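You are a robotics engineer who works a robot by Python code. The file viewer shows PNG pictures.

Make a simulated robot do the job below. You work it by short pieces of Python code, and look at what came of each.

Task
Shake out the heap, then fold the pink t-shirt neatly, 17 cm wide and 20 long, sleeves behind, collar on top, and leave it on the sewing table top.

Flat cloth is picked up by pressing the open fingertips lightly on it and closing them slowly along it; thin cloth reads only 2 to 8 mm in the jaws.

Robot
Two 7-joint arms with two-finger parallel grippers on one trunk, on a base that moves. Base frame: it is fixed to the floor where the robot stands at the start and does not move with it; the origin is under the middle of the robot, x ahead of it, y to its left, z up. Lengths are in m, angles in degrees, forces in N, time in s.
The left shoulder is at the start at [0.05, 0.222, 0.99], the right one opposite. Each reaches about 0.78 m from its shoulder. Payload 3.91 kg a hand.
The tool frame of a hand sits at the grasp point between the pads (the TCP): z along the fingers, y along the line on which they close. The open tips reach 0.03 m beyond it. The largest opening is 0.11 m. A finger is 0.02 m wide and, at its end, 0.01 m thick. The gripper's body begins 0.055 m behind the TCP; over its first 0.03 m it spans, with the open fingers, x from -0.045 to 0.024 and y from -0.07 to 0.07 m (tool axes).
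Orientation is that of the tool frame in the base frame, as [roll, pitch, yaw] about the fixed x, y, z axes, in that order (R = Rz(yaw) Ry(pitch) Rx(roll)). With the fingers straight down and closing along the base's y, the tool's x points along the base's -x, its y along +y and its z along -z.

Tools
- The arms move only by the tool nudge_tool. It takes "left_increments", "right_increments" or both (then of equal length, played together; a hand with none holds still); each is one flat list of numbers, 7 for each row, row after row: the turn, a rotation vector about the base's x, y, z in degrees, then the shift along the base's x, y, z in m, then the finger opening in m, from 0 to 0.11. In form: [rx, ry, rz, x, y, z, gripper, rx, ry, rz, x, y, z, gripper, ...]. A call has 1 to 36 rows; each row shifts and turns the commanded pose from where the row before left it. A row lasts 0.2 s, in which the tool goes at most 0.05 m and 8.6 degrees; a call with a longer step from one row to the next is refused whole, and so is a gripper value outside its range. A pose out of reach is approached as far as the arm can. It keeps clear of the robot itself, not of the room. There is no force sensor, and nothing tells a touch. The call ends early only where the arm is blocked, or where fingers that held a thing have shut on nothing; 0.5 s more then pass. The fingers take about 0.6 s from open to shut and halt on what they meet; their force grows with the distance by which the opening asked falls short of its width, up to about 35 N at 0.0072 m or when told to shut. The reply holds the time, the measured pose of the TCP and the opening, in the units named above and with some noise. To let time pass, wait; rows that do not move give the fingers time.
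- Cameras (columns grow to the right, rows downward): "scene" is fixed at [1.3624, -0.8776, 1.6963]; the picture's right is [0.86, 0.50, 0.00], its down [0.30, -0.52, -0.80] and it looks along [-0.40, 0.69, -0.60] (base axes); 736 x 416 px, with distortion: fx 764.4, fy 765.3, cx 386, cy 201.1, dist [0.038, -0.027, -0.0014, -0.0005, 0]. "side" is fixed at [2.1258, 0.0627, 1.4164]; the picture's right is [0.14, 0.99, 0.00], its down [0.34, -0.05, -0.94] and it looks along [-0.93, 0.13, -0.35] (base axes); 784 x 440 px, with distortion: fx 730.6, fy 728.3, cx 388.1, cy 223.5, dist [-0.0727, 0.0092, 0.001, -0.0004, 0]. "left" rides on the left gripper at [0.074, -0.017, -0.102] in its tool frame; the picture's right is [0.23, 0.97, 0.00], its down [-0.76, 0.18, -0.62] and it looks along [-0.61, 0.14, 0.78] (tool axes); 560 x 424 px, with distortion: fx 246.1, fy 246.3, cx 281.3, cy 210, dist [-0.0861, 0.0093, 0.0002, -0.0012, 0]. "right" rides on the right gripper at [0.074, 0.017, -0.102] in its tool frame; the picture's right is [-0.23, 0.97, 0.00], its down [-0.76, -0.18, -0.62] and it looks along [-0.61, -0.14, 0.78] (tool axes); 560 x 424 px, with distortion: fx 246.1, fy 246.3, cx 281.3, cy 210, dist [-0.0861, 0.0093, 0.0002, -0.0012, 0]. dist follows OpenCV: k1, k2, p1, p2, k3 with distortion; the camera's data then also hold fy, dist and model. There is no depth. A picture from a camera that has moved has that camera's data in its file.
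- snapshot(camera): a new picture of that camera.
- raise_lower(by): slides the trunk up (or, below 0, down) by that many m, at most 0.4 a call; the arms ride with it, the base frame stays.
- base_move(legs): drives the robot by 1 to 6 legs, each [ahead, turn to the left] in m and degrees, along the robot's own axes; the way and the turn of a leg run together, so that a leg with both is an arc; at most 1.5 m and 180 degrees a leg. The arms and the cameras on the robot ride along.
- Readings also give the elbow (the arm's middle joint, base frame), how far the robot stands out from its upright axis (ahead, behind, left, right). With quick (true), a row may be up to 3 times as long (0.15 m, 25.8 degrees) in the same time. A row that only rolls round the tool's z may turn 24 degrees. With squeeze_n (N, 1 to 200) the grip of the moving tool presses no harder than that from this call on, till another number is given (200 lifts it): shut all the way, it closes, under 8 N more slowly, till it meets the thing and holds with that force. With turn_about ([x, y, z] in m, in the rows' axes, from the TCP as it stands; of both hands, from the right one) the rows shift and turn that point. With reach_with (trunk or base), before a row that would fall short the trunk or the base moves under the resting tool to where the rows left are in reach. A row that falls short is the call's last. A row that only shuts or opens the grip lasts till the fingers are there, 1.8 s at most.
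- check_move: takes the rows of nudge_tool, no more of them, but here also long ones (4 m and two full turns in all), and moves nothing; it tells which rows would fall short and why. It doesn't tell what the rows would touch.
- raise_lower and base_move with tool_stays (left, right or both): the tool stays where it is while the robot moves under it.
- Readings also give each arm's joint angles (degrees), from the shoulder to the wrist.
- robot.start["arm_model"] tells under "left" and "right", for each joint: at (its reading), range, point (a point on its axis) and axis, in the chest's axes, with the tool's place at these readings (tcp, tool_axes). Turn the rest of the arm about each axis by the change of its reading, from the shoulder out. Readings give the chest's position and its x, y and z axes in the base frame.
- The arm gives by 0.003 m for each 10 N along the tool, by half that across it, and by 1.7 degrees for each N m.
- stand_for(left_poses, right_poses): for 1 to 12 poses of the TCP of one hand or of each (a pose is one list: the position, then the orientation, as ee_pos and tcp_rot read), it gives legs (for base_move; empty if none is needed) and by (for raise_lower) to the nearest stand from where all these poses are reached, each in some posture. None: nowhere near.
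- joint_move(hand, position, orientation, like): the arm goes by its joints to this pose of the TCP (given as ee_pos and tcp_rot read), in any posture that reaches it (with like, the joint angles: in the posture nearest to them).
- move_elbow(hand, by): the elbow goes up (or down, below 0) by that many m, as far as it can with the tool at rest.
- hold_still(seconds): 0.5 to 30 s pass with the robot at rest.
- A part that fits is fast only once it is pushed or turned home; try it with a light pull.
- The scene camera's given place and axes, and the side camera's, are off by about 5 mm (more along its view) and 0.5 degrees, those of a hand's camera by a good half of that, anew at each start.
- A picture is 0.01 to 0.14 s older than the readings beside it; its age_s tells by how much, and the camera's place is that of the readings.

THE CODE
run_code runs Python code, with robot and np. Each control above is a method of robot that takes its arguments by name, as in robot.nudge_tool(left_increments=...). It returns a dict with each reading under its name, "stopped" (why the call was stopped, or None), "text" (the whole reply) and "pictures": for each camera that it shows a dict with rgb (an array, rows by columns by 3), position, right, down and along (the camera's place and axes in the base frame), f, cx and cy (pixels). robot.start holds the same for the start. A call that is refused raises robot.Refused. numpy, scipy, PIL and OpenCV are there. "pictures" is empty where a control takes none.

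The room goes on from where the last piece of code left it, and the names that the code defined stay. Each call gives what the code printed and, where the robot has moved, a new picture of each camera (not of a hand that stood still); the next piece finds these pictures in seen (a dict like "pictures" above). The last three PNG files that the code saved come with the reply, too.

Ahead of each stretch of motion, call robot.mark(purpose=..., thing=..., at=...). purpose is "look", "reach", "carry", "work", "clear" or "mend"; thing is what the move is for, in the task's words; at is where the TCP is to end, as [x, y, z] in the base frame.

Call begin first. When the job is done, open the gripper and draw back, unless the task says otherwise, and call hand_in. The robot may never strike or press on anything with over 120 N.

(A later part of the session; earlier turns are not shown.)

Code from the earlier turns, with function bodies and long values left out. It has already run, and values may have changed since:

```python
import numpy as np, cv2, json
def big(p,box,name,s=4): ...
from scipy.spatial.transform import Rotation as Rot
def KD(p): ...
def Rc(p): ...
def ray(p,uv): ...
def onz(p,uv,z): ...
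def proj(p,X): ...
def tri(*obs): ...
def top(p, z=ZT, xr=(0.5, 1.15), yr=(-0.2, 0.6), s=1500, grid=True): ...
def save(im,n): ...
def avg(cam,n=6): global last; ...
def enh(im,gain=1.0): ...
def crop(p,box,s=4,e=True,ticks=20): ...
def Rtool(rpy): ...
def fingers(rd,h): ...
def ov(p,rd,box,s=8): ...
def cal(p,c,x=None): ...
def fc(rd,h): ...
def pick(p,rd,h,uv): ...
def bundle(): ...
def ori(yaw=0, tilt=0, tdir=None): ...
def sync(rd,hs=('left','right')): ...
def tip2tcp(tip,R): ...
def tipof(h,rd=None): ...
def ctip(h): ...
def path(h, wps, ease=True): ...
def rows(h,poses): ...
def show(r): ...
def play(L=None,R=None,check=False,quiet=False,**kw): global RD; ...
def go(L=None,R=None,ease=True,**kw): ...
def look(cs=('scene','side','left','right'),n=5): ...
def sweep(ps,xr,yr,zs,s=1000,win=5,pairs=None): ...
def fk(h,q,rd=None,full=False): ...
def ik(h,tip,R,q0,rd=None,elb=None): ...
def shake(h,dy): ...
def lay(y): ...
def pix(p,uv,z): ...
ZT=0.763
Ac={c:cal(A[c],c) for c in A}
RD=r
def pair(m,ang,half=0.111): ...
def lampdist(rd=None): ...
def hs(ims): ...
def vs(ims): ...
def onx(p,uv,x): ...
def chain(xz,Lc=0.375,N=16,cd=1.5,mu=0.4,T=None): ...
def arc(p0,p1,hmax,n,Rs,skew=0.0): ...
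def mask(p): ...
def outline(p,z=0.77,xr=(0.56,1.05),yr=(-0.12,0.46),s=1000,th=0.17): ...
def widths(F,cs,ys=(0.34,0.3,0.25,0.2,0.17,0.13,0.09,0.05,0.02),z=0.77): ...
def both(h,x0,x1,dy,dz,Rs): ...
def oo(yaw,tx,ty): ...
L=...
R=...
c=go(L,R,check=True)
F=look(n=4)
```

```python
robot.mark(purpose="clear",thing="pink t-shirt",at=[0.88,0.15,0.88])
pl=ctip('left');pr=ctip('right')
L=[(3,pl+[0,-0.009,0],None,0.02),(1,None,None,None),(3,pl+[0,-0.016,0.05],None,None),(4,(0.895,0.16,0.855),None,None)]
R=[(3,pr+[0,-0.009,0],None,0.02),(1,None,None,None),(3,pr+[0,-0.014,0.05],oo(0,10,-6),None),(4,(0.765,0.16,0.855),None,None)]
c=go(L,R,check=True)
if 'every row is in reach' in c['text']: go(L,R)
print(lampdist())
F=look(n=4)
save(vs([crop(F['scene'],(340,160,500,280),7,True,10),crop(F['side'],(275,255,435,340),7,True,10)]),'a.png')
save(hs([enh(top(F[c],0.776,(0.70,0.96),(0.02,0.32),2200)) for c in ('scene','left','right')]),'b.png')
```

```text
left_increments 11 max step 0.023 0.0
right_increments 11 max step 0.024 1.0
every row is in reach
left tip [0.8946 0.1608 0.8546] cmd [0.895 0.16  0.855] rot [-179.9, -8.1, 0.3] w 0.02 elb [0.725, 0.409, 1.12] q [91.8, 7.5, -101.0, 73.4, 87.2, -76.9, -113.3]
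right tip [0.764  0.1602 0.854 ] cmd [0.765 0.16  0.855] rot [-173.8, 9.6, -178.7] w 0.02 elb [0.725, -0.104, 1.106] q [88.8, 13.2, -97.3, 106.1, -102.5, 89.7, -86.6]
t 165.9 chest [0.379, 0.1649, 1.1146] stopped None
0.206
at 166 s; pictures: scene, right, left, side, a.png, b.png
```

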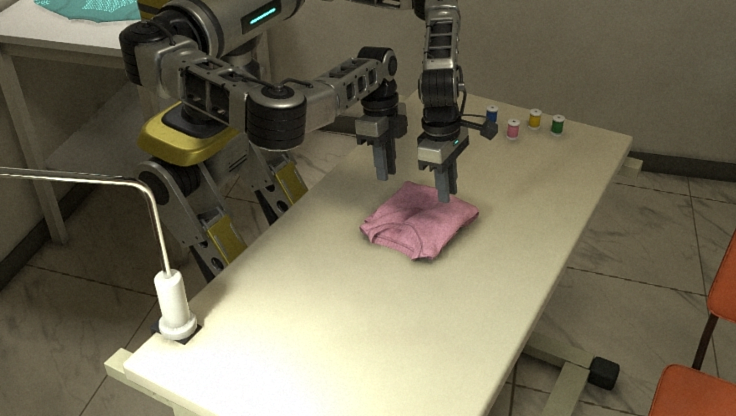

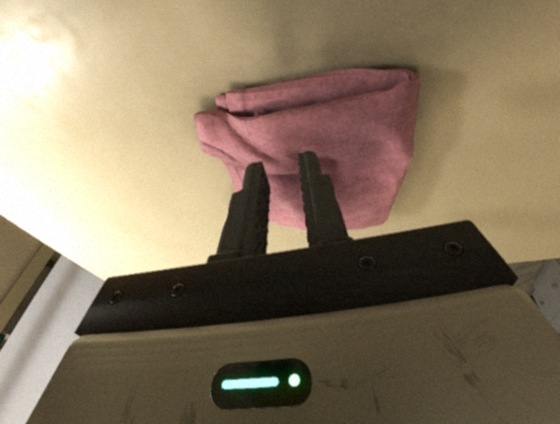

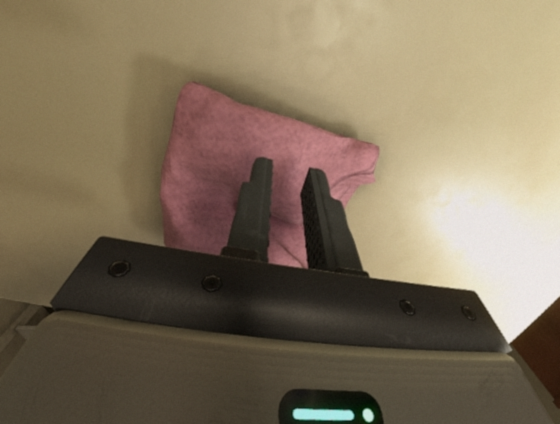

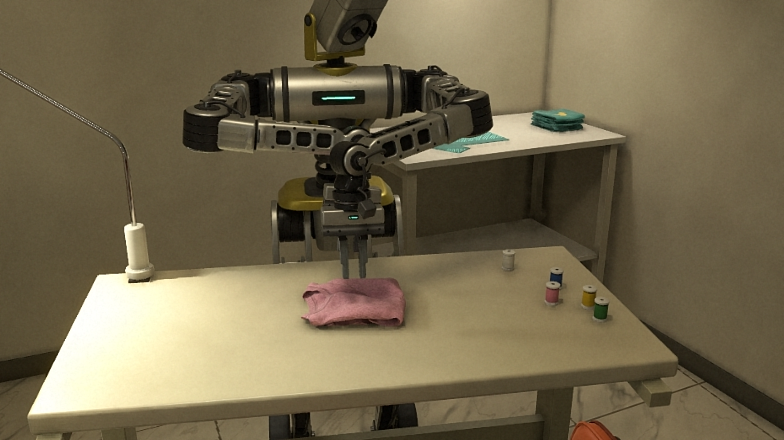

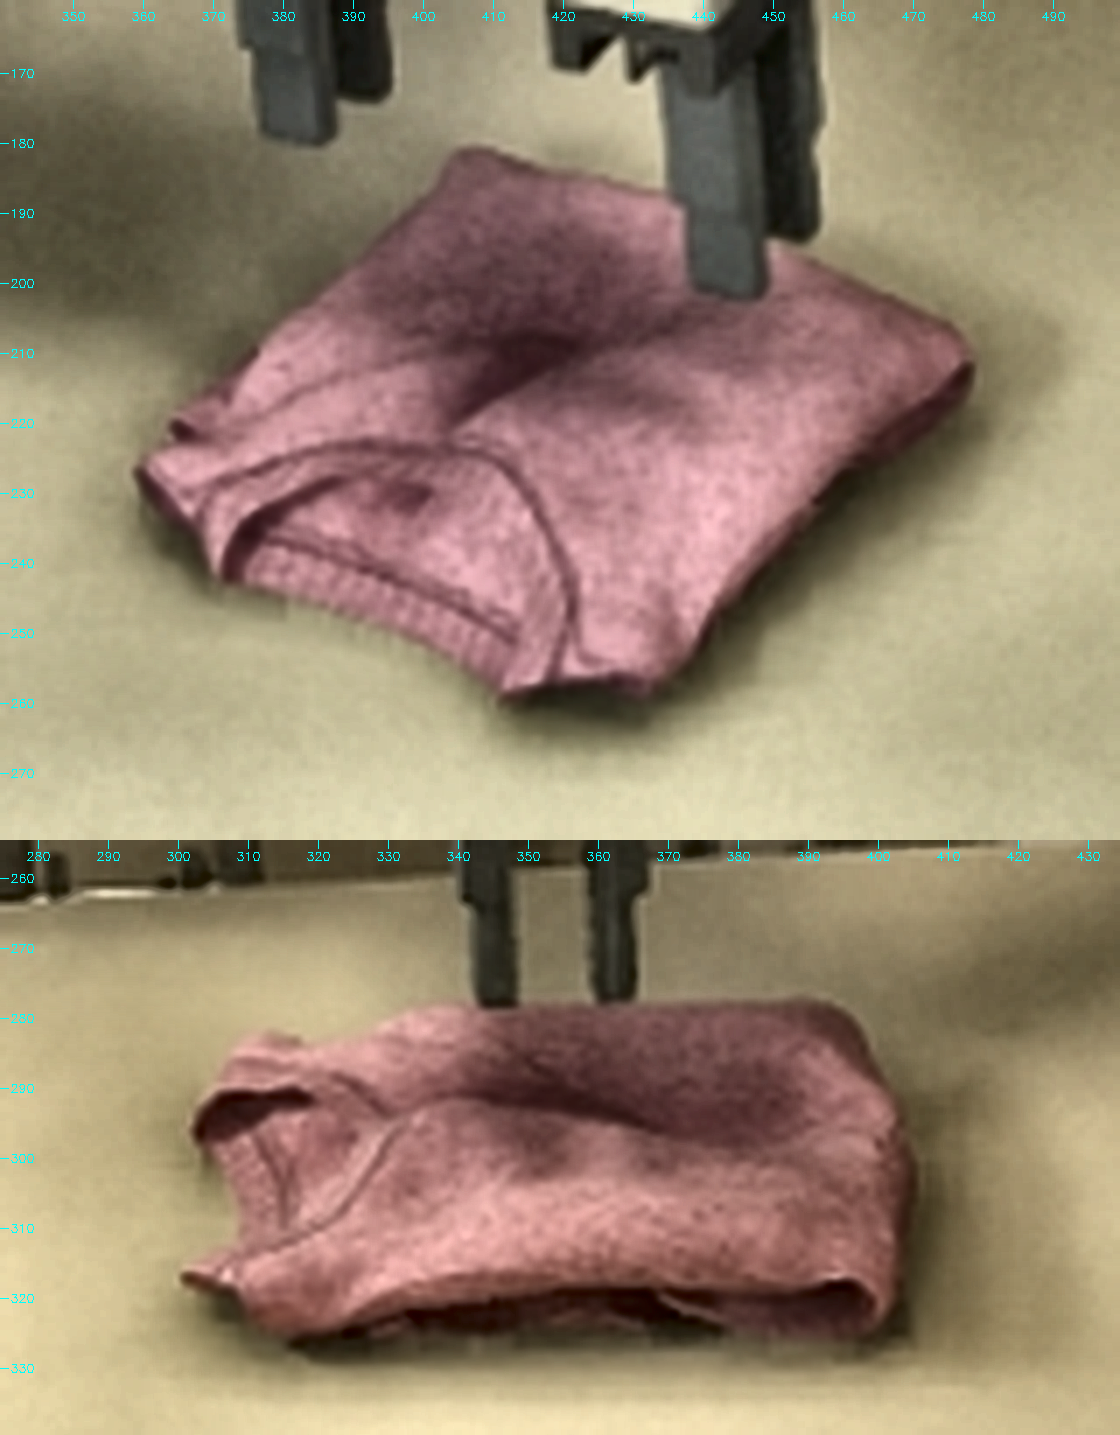

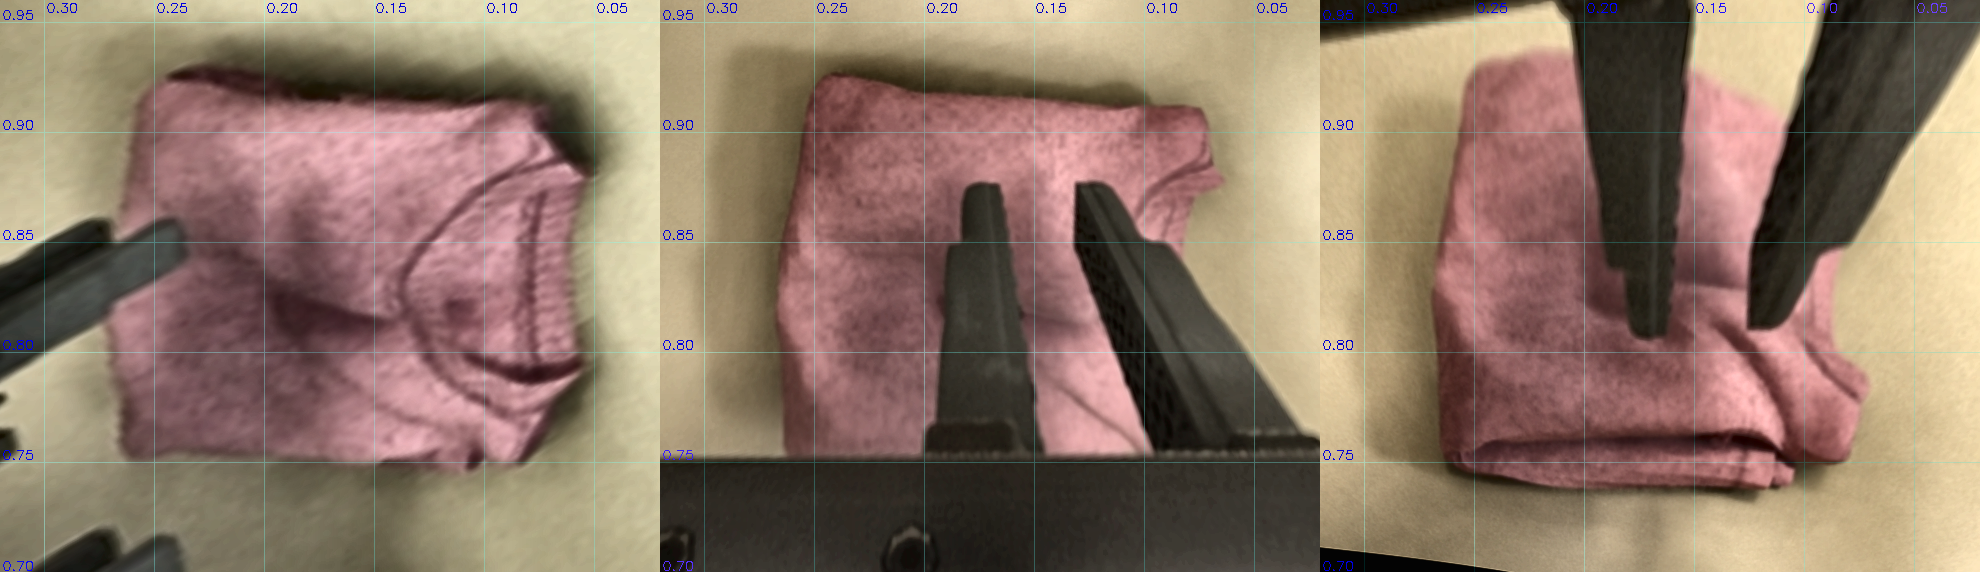

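```python
pts={'tip far':[('scene',(411,259)),('side',(300.5,317)),('left',(375,181))],
'tip near':[('scene',(371,243)),('side',(302.5,297)),('right',(201,149))],
'sh far':[('scene',(433,259)),('side',(316,326)),('left',(379,148))],
'sh near':[('scene',(359,227)),('right',(196,114))],
'fold near':[('scene',(404,182)),('right',(419,73))],
'fold far':[('scene',(478.5,212)),('side',(400,320)),('left',(186,83))],
'neck':[('scene',(404,223)),('side',(333,294))]}
for k,o in pts.items(): print(k,tri(*[(F[c],uv) for c,uv in o]))
def carve(F,cs):
    xr=(0.68,0.98);yr=(0.0,0.32);occ=0
    for z in np.arange(0.765,0.79,0.003):
        ok=True
        for c in cs:
            p=F[c]; q=dict(p); m=mask(p)>0.17
            dark=cv2.dilate((p['rgb'].max(2)<70).astype('u1')*(c in('left','right')),np.ones((5,5),'u1'))>0
            q['rgb']=(~(m|dark)).astype('f4'); ok=ok&(top(q,z,xr,yr,1000,False)<0.5)
        occ=occ|ok
    m=cv2.morphologyEx(occ.astype('u1'),cv2.MORPH_OPEN,np.ones((3,3),'u1'))
    n,lab,st,_=cv2.connectedComponentsWithStats(m);m=(lab==1+st[1:,4].argmax()).astype('u1')
    rc=cv2.minAreaRect(np.argwhere(m)[:,::-1].astype('f4')); print('rect mm',np.round(rc[1],1),'angle',round(rc[2],1),'fill',round(m.sum()/rc[1][0]/rc[1][1],3))
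    return m
m=carve(F,('scene','side','left','right')); save(cv2.resize(m*255,None,fx=2,fy=2),'a.png')
xr=(0.73,0.94);yr=(0.05,0.28)
H,Cf=sweep([F['right'],F['left'],F['scene'],F['side']],xr,yr,np.arange(0.763,0.82,0.002),win=7)
print('     ',' '.join('%3d'%round(100*(yr[1]-j/1000)) for j in range(0,H.shape[1],15)))
for i in range(0,H.shape[0],15): print('%.3f'%(xr[1]-i/1000),' '.join('%3d'%round((H[i,j]-ZT)*1000) if Cf[i,j]>0.5 else '  .' for j in range(0,H.shape[1],15)))
save(hs([crop(F['right'],(180,50,440,240),4),crop(F['left'],(140,70,400,280),4)]),'c.png')
```

```text
tip far (array([0.8758, 0.0598, 0.7686]), [array([-0.1,  0. ]), array([-0.1, -0.2]), array([-0.3, -0.4])])
tip near (array([0.7893, 0.0652, 0.7673]), [array([ 1. , -0.6]), array([-0.3,  0.4]), array([-1.4, -1.2])])
sh far (array([0.9112, 0.0798, 0.7705]), [array([ 0.2, -0.4]), array([-4.4, -1.9]), array([-7.9, -5.2])])
sh near (array([0.7503, 0.0832, 0.7759]), [array([ 0.4, -0. ]), array([-0.7, -0.5])])
fold near (array([0.75  , 0.2628, 0.7729]), [array([ 0.9, -0.6]), array([-2.4, -1.9])])
fold far (array([0.9249, 0.245 , 0.7748]), [array([-0.3, -0.4]), array([ 1. , -0.1]), array([ 2.8, -0.3])])
neck (array([0.8243, 0.1252, 0.7875]), [array([-0. , -0.2]), array([-0.1,  0.1])])
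rect mm [200.8 180.2] angle 2.9 fill 0.885
       28  26  25  24  22  20  19  18  16  15  13  12  10   9   7   6
0.940   .   .   .  16  16  42   .   .   .   .   .   .   .   .   .   .
0.925   .   .  14  16  16  14  14  22   .  22   .   .   .   .   .   .
0.910   0   .  16  26  30  32  32  34  32  22  22  14  14  14  14   .
0.895   0  14  16  28  30  32  34  34  34  30  22  22  18  16  14   .
0.880   8  14  14  26  30  32  34  32  32  32  22  20  18  16   .   .
0.865  42  14  14  12  12   2  36  32  32  34   .   4  20   .   .   .
0.850  16  18  20  18  16  30   .  32  32  34   8   .   .   8   .   .
0.835  14  22  18  16  14  14   .  30  32  32  14   .   .   .   .   .
0.820  16  18  20  16  14  14  16   .  28  28   .  24   .   2   .   .
0.805  14  16  22  22  22  22  24  12  10  32  32  22  22   4   .   .
0.790   6   .  24  26  24  24   .   .   .  32  30  30   .  22   .   .
0.775   .  14  18  28  30  28   .  30   0  32  28   .   .  22   .   .
0.760   .   0   .   .  20   .   .  22   0  20  20  18   .   .   .   .
0.745   .   .   .   6   .   .   .   .   .   .  10   .   .   .   .   .
at 166 s; pictures: a.png
```

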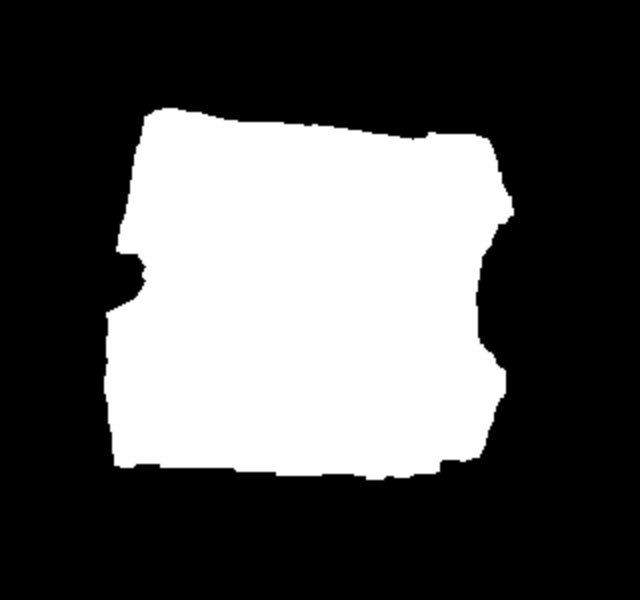

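```python
print(RD.keys() if hasattr(RD,'keys') else RD)
print(ctip('left'), ctip('right'))
import inspect
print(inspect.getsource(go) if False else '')
F=look(n=2)
for k in F: print(k, F[k]['rgb'].shape)
from PIL import Image
for k in ['scene','left','right']:
    Image.fromarray(np.clip(F[k]['rgb'],0,255).astype(np.uint8)).resize((F[k]['rgb'].shape[1]*2,F[k]['rgb'].shape[0]*2),Image.LANCZOS).save(f'chk_{k}.png')
```

```text
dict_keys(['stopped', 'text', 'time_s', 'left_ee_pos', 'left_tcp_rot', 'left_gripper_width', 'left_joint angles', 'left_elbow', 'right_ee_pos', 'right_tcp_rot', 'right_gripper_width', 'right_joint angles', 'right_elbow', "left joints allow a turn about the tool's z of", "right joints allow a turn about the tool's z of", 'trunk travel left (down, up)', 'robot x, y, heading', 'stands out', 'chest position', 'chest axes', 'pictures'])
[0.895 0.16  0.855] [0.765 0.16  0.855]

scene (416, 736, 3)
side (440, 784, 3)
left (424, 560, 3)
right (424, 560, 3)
at 166 s; pictures: chk_scene.png, chk_left.png, chk_right.png
```

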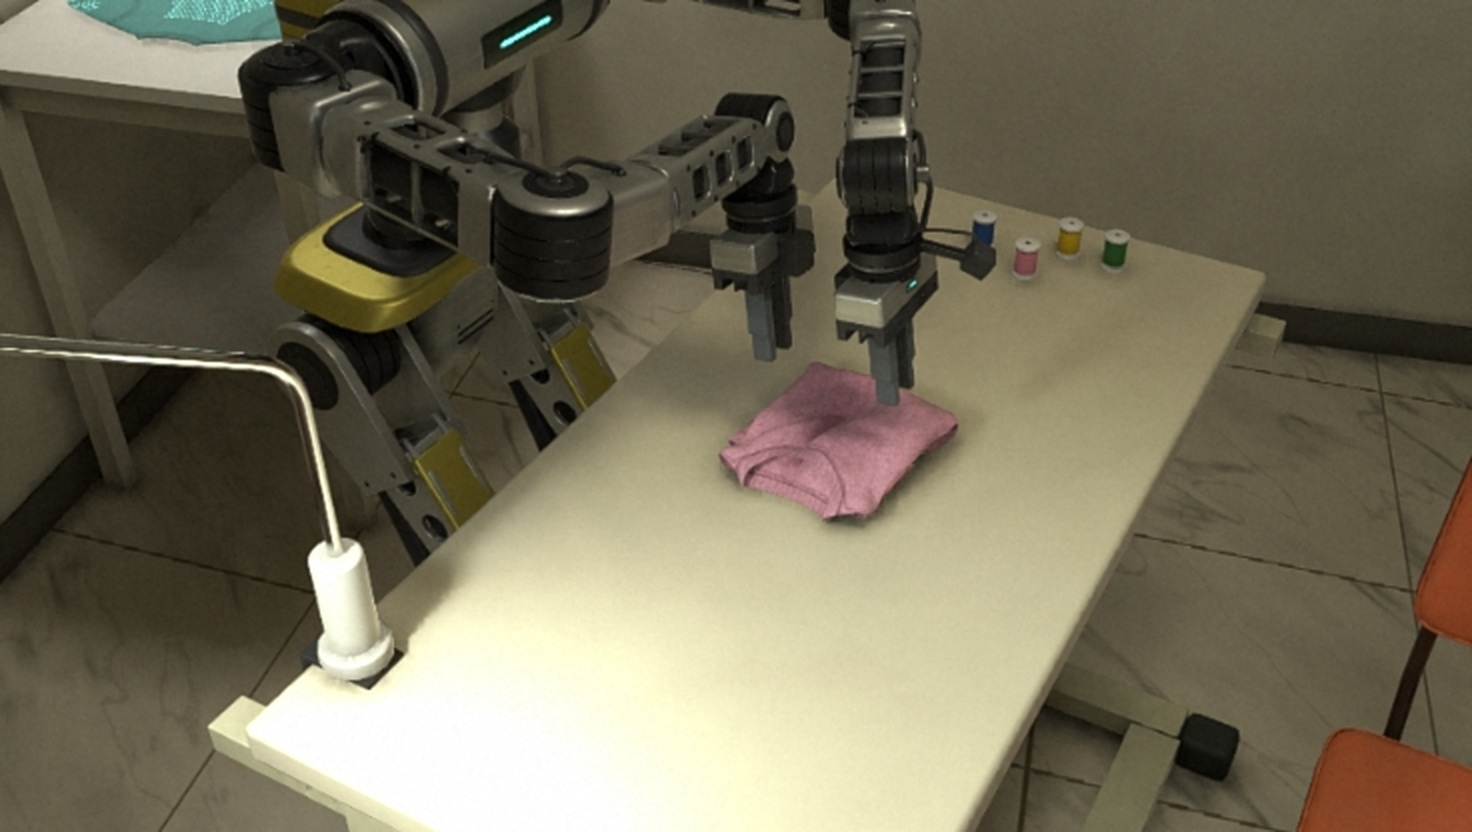

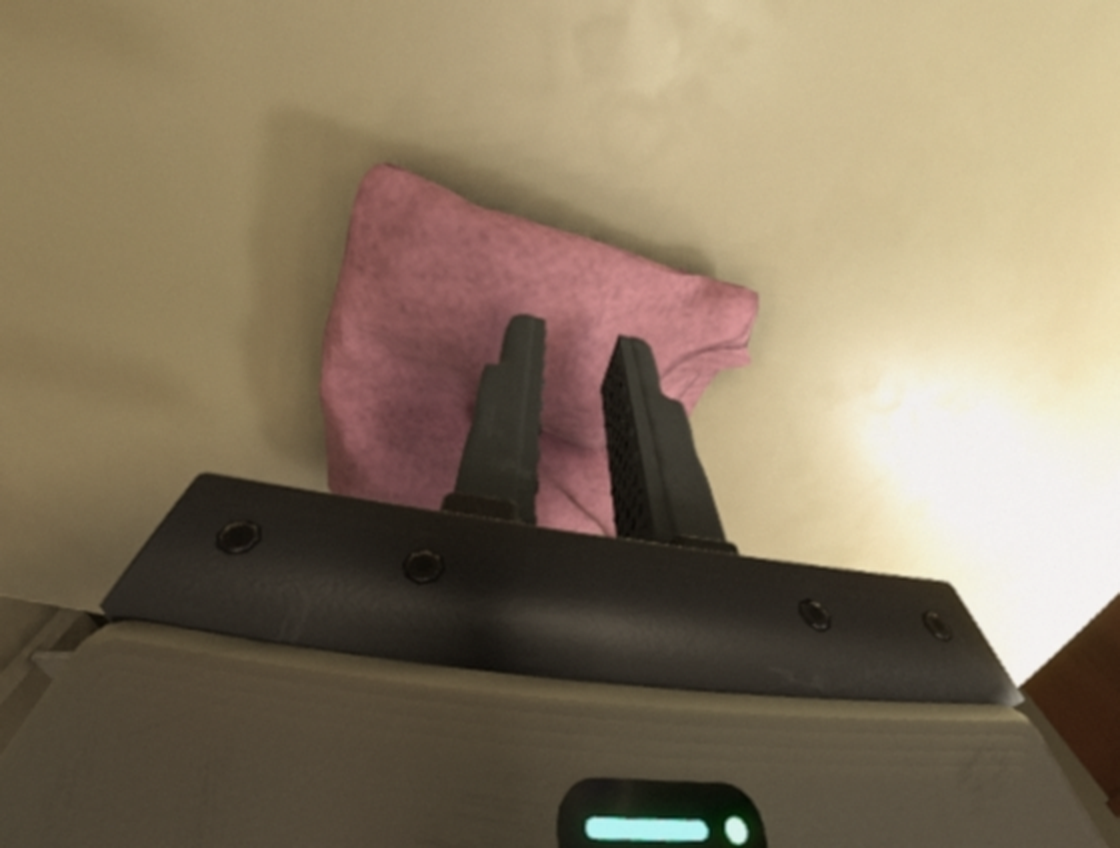

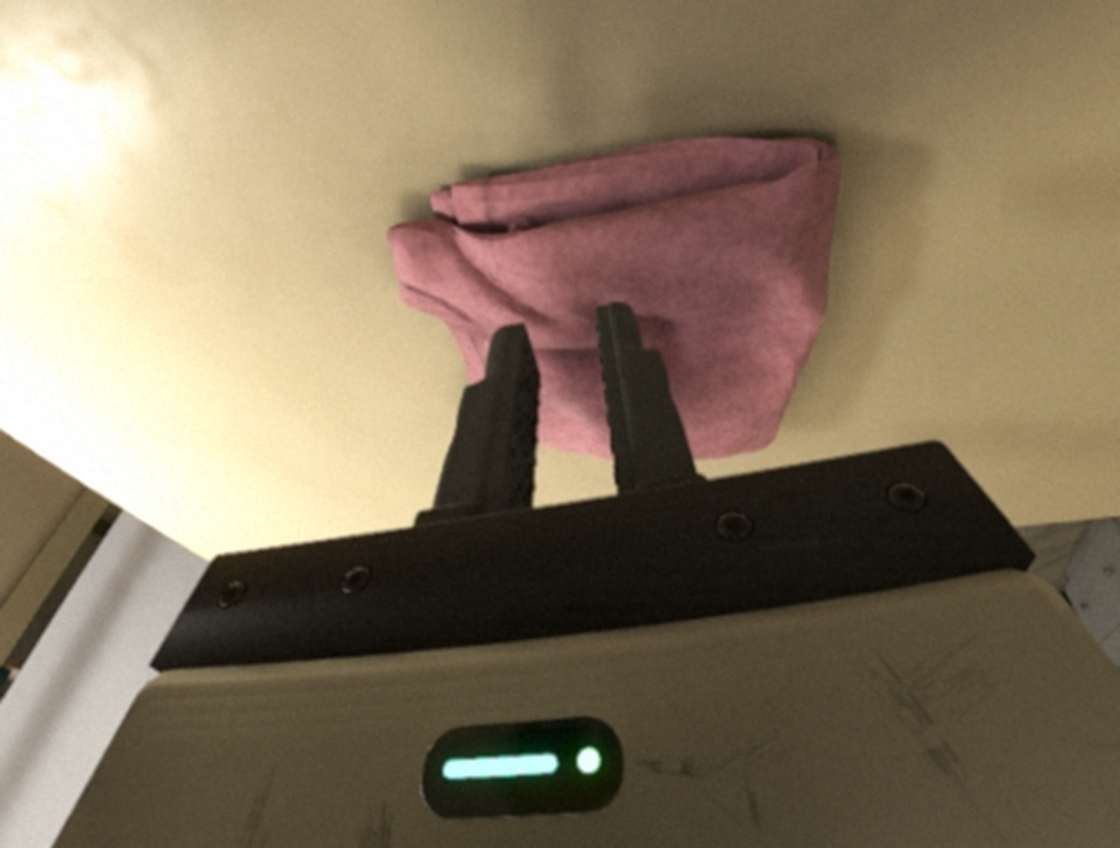

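```python
import dis, inspect
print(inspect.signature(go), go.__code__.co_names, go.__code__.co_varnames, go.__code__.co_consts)
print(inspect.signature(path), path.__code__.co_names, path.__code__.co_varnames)
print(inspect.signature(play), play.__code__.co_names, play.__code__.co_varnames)
dis.dis(go)
print(RD['left_joint angles'],RD['right_joint angles'],RD['left_elbow'],RD['right_elbow'],RD['chest position'])
```

```text
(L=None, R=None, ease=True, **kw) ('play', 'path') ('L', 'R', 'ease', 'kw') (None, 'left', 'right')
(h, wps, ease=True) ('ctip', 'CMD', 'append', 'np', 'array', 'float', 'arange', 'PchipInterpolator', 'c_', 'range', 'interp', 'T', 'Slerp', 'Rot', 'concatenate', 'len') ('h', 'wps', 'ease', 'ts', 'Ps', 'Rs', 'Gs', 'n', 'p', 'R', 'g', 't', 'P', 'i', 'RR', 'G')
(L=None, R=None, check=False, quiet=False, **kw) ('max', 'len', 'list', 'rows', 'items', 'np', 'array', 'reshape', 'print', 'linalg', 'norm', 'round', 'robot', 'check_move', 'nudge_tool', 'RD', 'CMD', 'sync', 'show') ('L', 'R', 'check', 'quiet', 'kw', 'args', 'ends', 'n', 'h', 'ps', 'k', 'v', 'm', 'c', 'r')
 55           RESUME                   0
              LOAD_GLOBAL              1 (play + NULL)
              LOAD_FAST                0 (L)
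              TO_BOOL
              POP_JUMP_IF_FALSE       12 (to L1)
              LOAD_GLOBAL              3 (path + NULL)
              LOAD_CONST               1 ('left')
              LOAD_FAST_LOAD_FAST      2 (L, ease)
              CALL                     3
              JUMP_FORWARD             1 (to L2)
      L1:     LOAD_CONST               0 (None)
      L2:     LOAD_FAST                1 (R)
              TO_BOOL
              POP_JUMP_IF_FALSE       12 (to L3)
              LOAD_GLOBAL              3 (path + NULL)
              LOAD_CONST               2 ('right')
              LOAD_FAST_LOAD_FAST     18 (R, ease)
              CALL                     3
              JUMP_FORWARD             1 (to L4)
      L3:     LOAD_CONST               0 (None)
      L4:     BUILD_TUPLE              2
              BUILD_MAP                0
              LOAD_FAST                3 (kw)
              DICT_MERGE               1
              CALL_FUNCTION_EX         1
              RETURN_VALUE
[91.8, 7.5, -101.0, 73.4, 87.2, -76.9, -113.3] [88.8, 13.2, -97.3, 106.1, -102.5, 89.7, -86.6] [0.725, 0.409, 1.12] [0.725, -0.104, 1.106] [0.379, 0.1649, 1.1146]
at 166 s; pictures: none, as the robot has not moved
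```

```python
Lw=[(3,[0.885,0.20,0.91],None,0.05),(5,[0.83,0.38,0.99],oo(-180,4,0),0.08)]
Rw=[(3,[0.765,0.155,0.91],None,0.05),(5,[0.765,0.13,0.99],oo(0,6,-6),0.08)]
go(Lw,Rw,check=True)
```

```text
left_increments 8 max step 0.049 0.8
right_increments 8 max step 0.021 0.8
every row is in reach
at 166 s; pictures: scene, side
```

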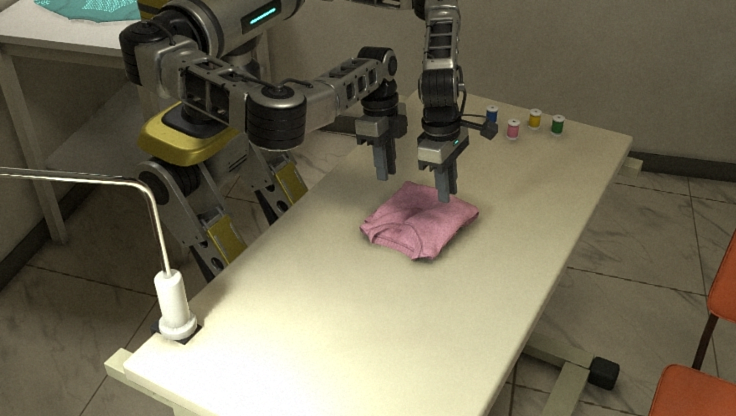

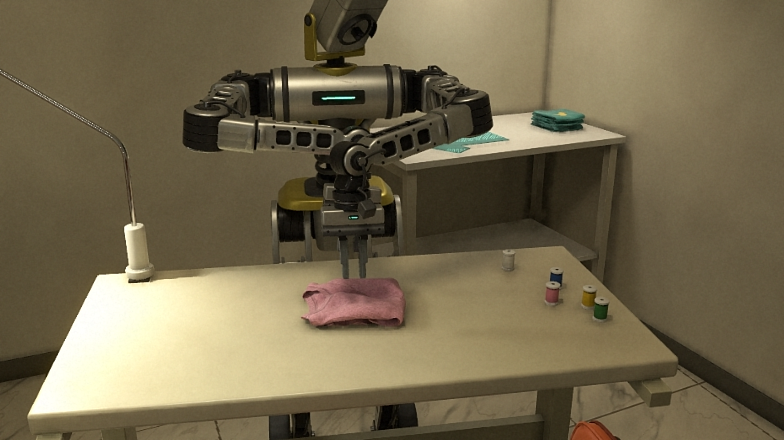

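```python
robot.mark(purpose="clear", thing="the folded pink t-shirt", at=[0.83,0.38,1.02])
go(Lw,Rw)
print(lampdist())
F=look(n=3)
try:
    carve(F,['scene','side'])
except Exception as e: print('carve',e)
def sv(a,name,s): 
    Image.fromarray(np.clip(a,0,255).astype(np.uint8)).resize((a.shape[1]*s,a.shape[0]*s),Image.LANCZOS).save(name)
sv(F['scene']['rgb'][160:280,340:500],'fin_scene.png',7)
sv(F['side']['rgb'][255:345,280:430],'fin_side.png',7)
sv(F['right']['rgb'],'fin_right.png',2)
```

```text
left tip [0.8296 0.3805 0.9899] cmd [0.83 0.38 0.99] rot [-179.9, -3.9, 0.1] w 0.0799 elb [0.629, 0.599, 1.177] q [107.5, 48.6, -94.9, 102.3, 99.9, -93.3, -126.6]
right tip [0.7638 0.1296 0.9896] cmd [0.765 0.13  0.99 ] rot [-174.0, 5.7, -179.0] w 0.0799 elb [0.711, -0.133, 1.181] q [103.1, 19.1, -86.4, 105.5, -81.9, 99.9, -93.6]
t 168.1 chest [0.3791, 0.1648, 1.1147] stopped None
0.208
rect mm [202.9 191.5] angle 3.3 fill 0.902
at 168 s; pictures: scene, right, left, side, fin_scene.png, fin_side.png, fin_right.png
```

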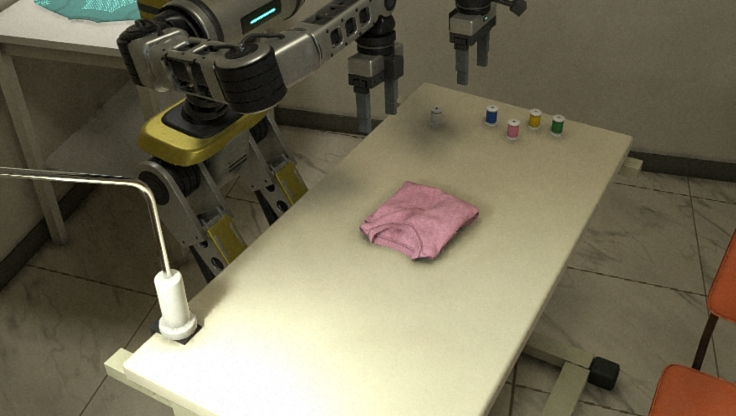

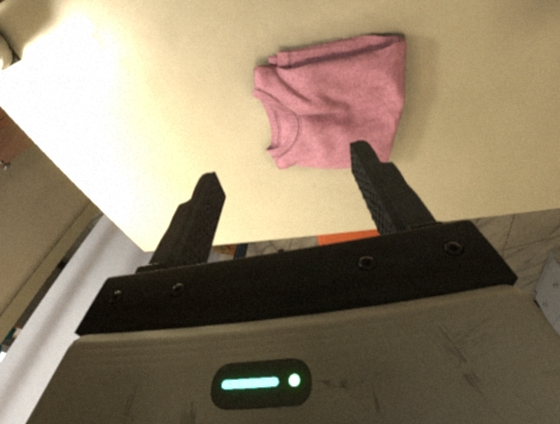

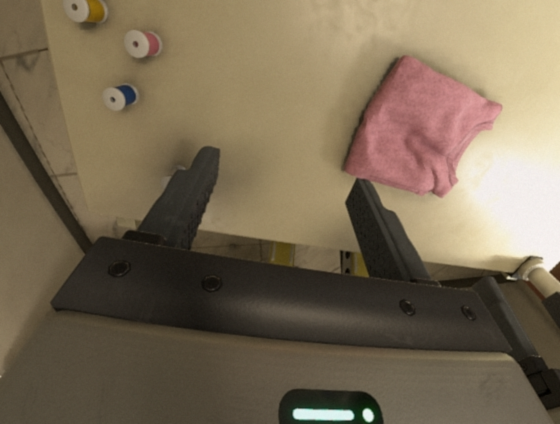

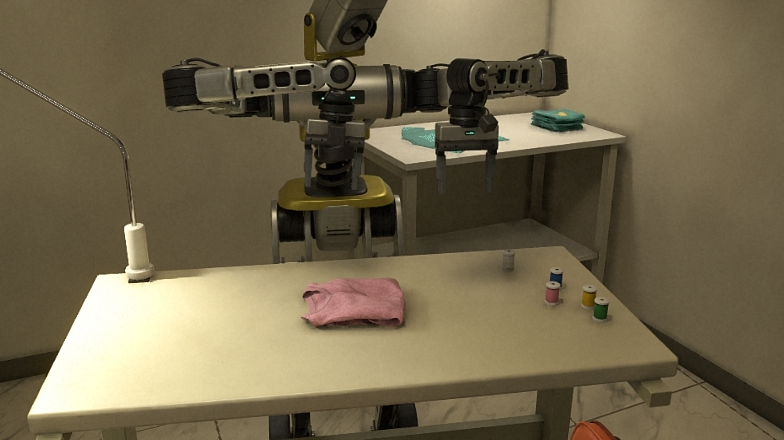

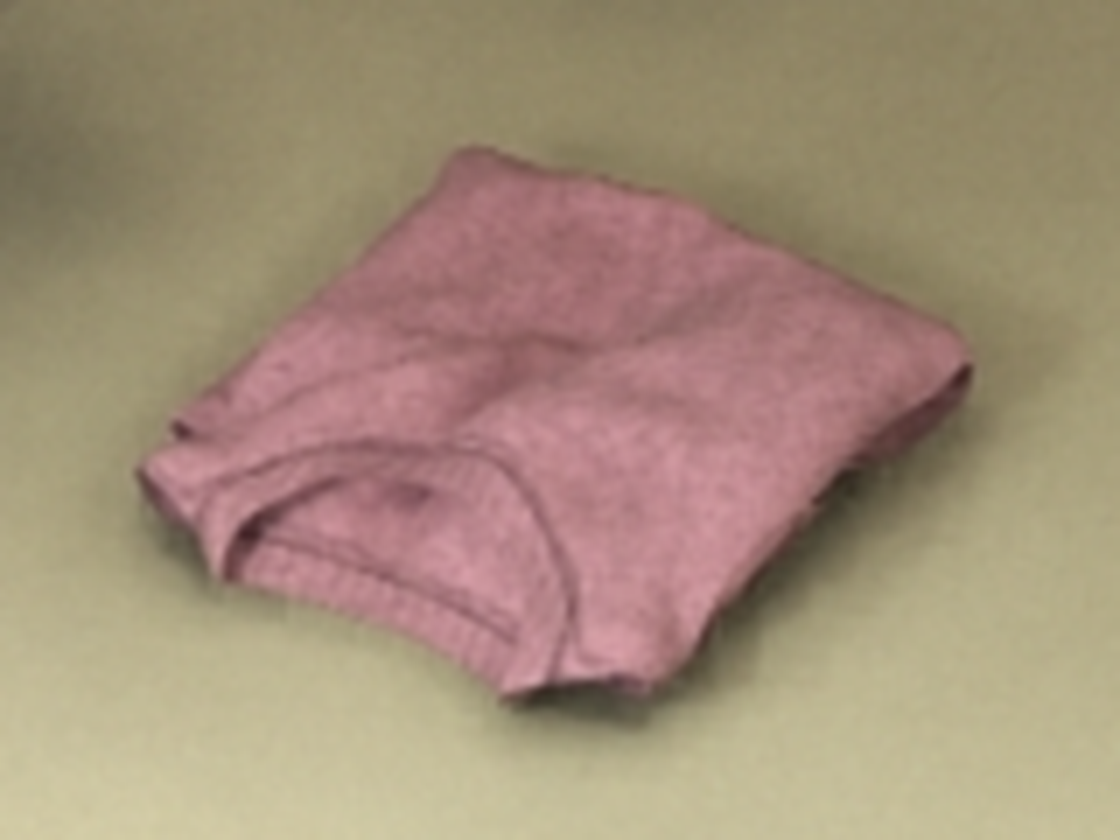

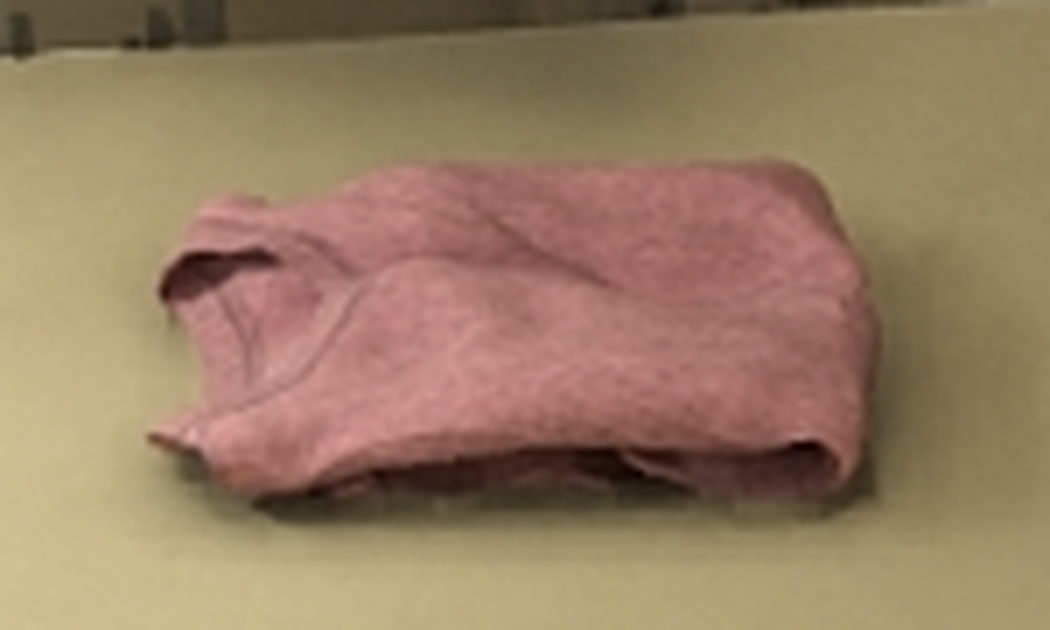

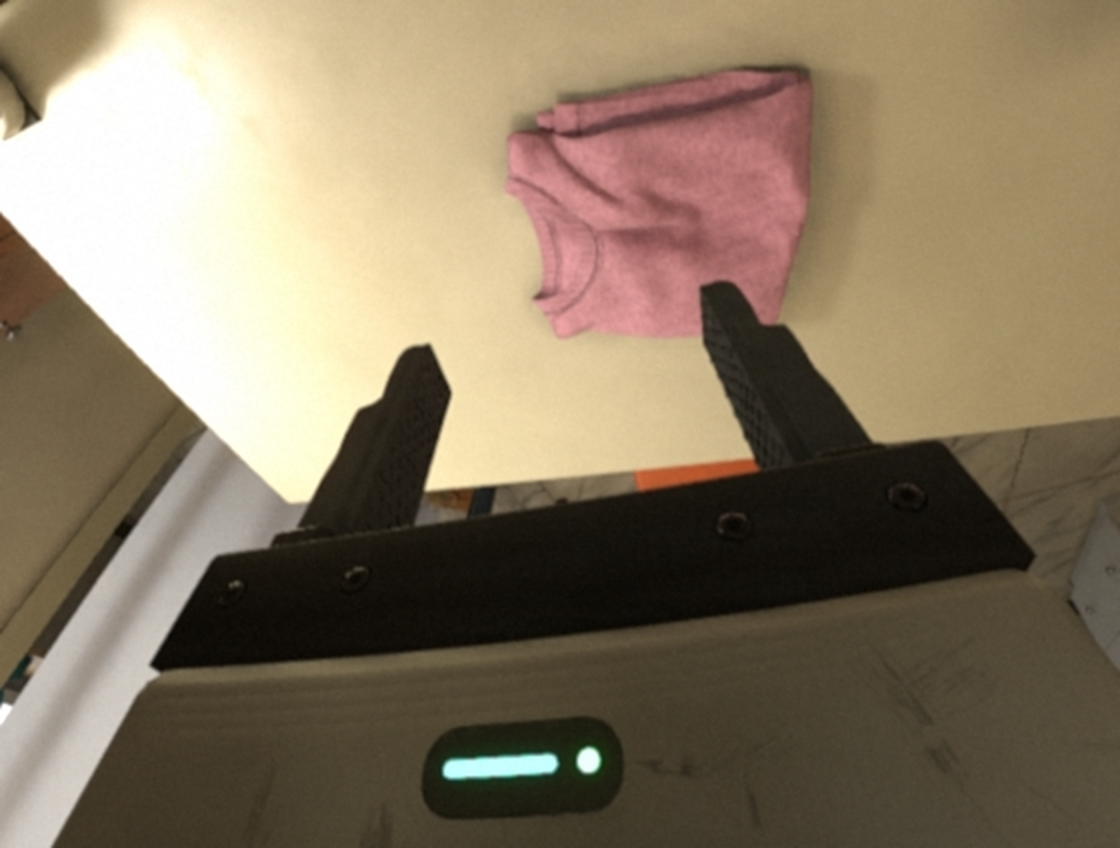

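```python
import cv2
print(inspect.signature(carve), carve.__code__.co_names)
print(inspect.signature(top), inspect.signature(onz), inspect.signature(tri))
carve(F,['scene','side','left','right'])
carve(F,['scene','side','left'])
def tr(p):
    try: return np.round(tri(p),4) if not isinstance(tri(p),tuple) else tri(p)
    except Exception as e: return e
ims=[]
for k in ['left','right']:
    sv(F[k]['rgb'][20:215,(320 if k=='left' else 230):(520 if k=='left' else 430)],f'z_{k}.png',5)
```

```text
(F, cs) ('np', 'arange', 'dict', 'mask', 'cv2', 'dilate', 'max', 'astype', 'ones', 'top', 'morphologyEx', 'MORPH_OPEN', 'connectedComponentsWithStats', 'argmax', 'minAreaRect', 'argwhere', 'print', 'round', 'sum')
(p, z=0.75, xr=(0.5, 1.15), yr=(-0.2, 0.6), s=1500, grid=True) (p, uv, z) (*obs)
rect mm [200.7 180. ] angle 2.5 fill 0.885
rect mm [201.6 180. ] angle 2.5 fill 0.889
at 168 s; pictures: z_left.png, z_right.png
```

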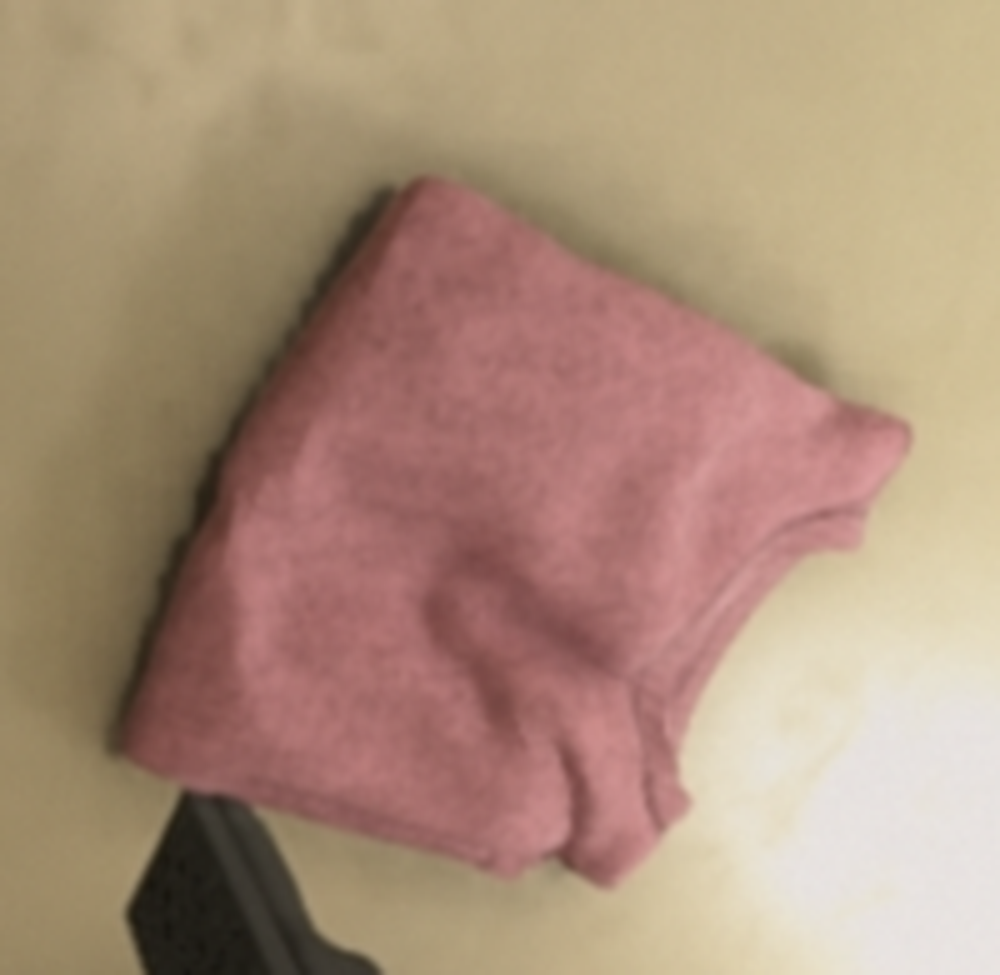

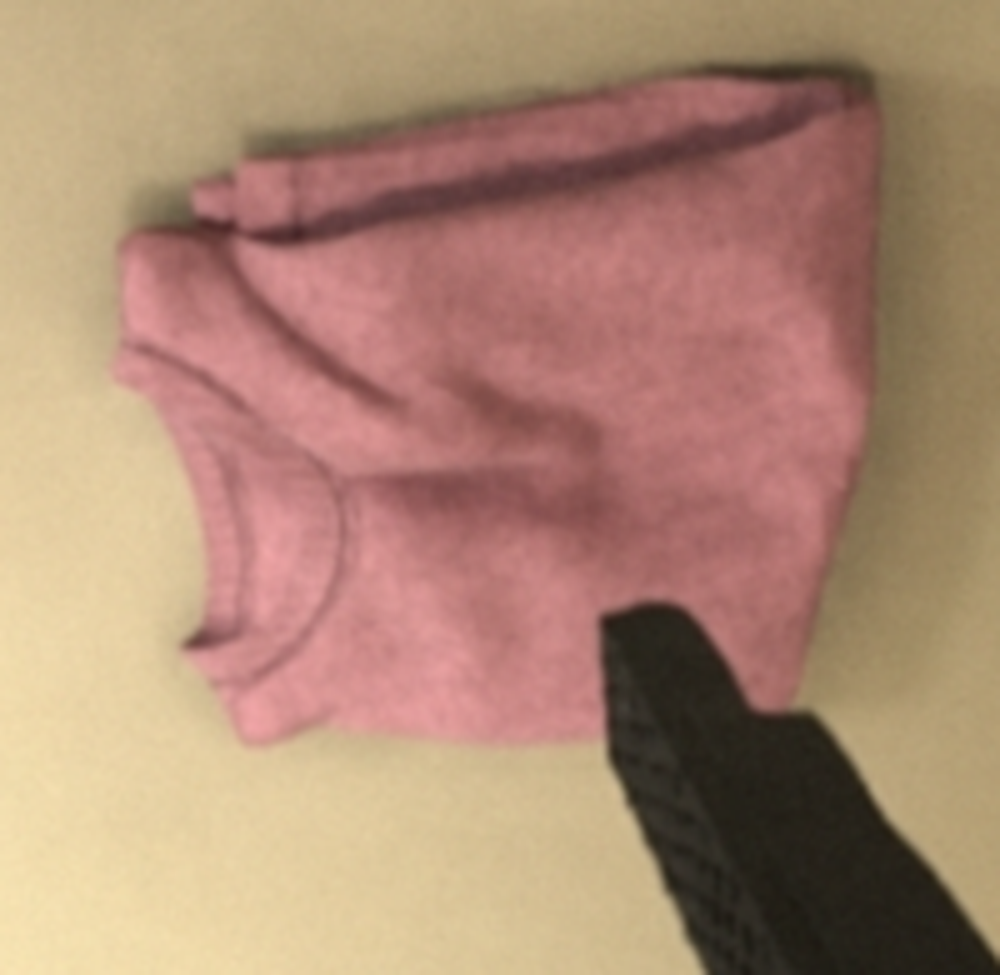

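Request:
hand_in()

```text
Handed in.
```

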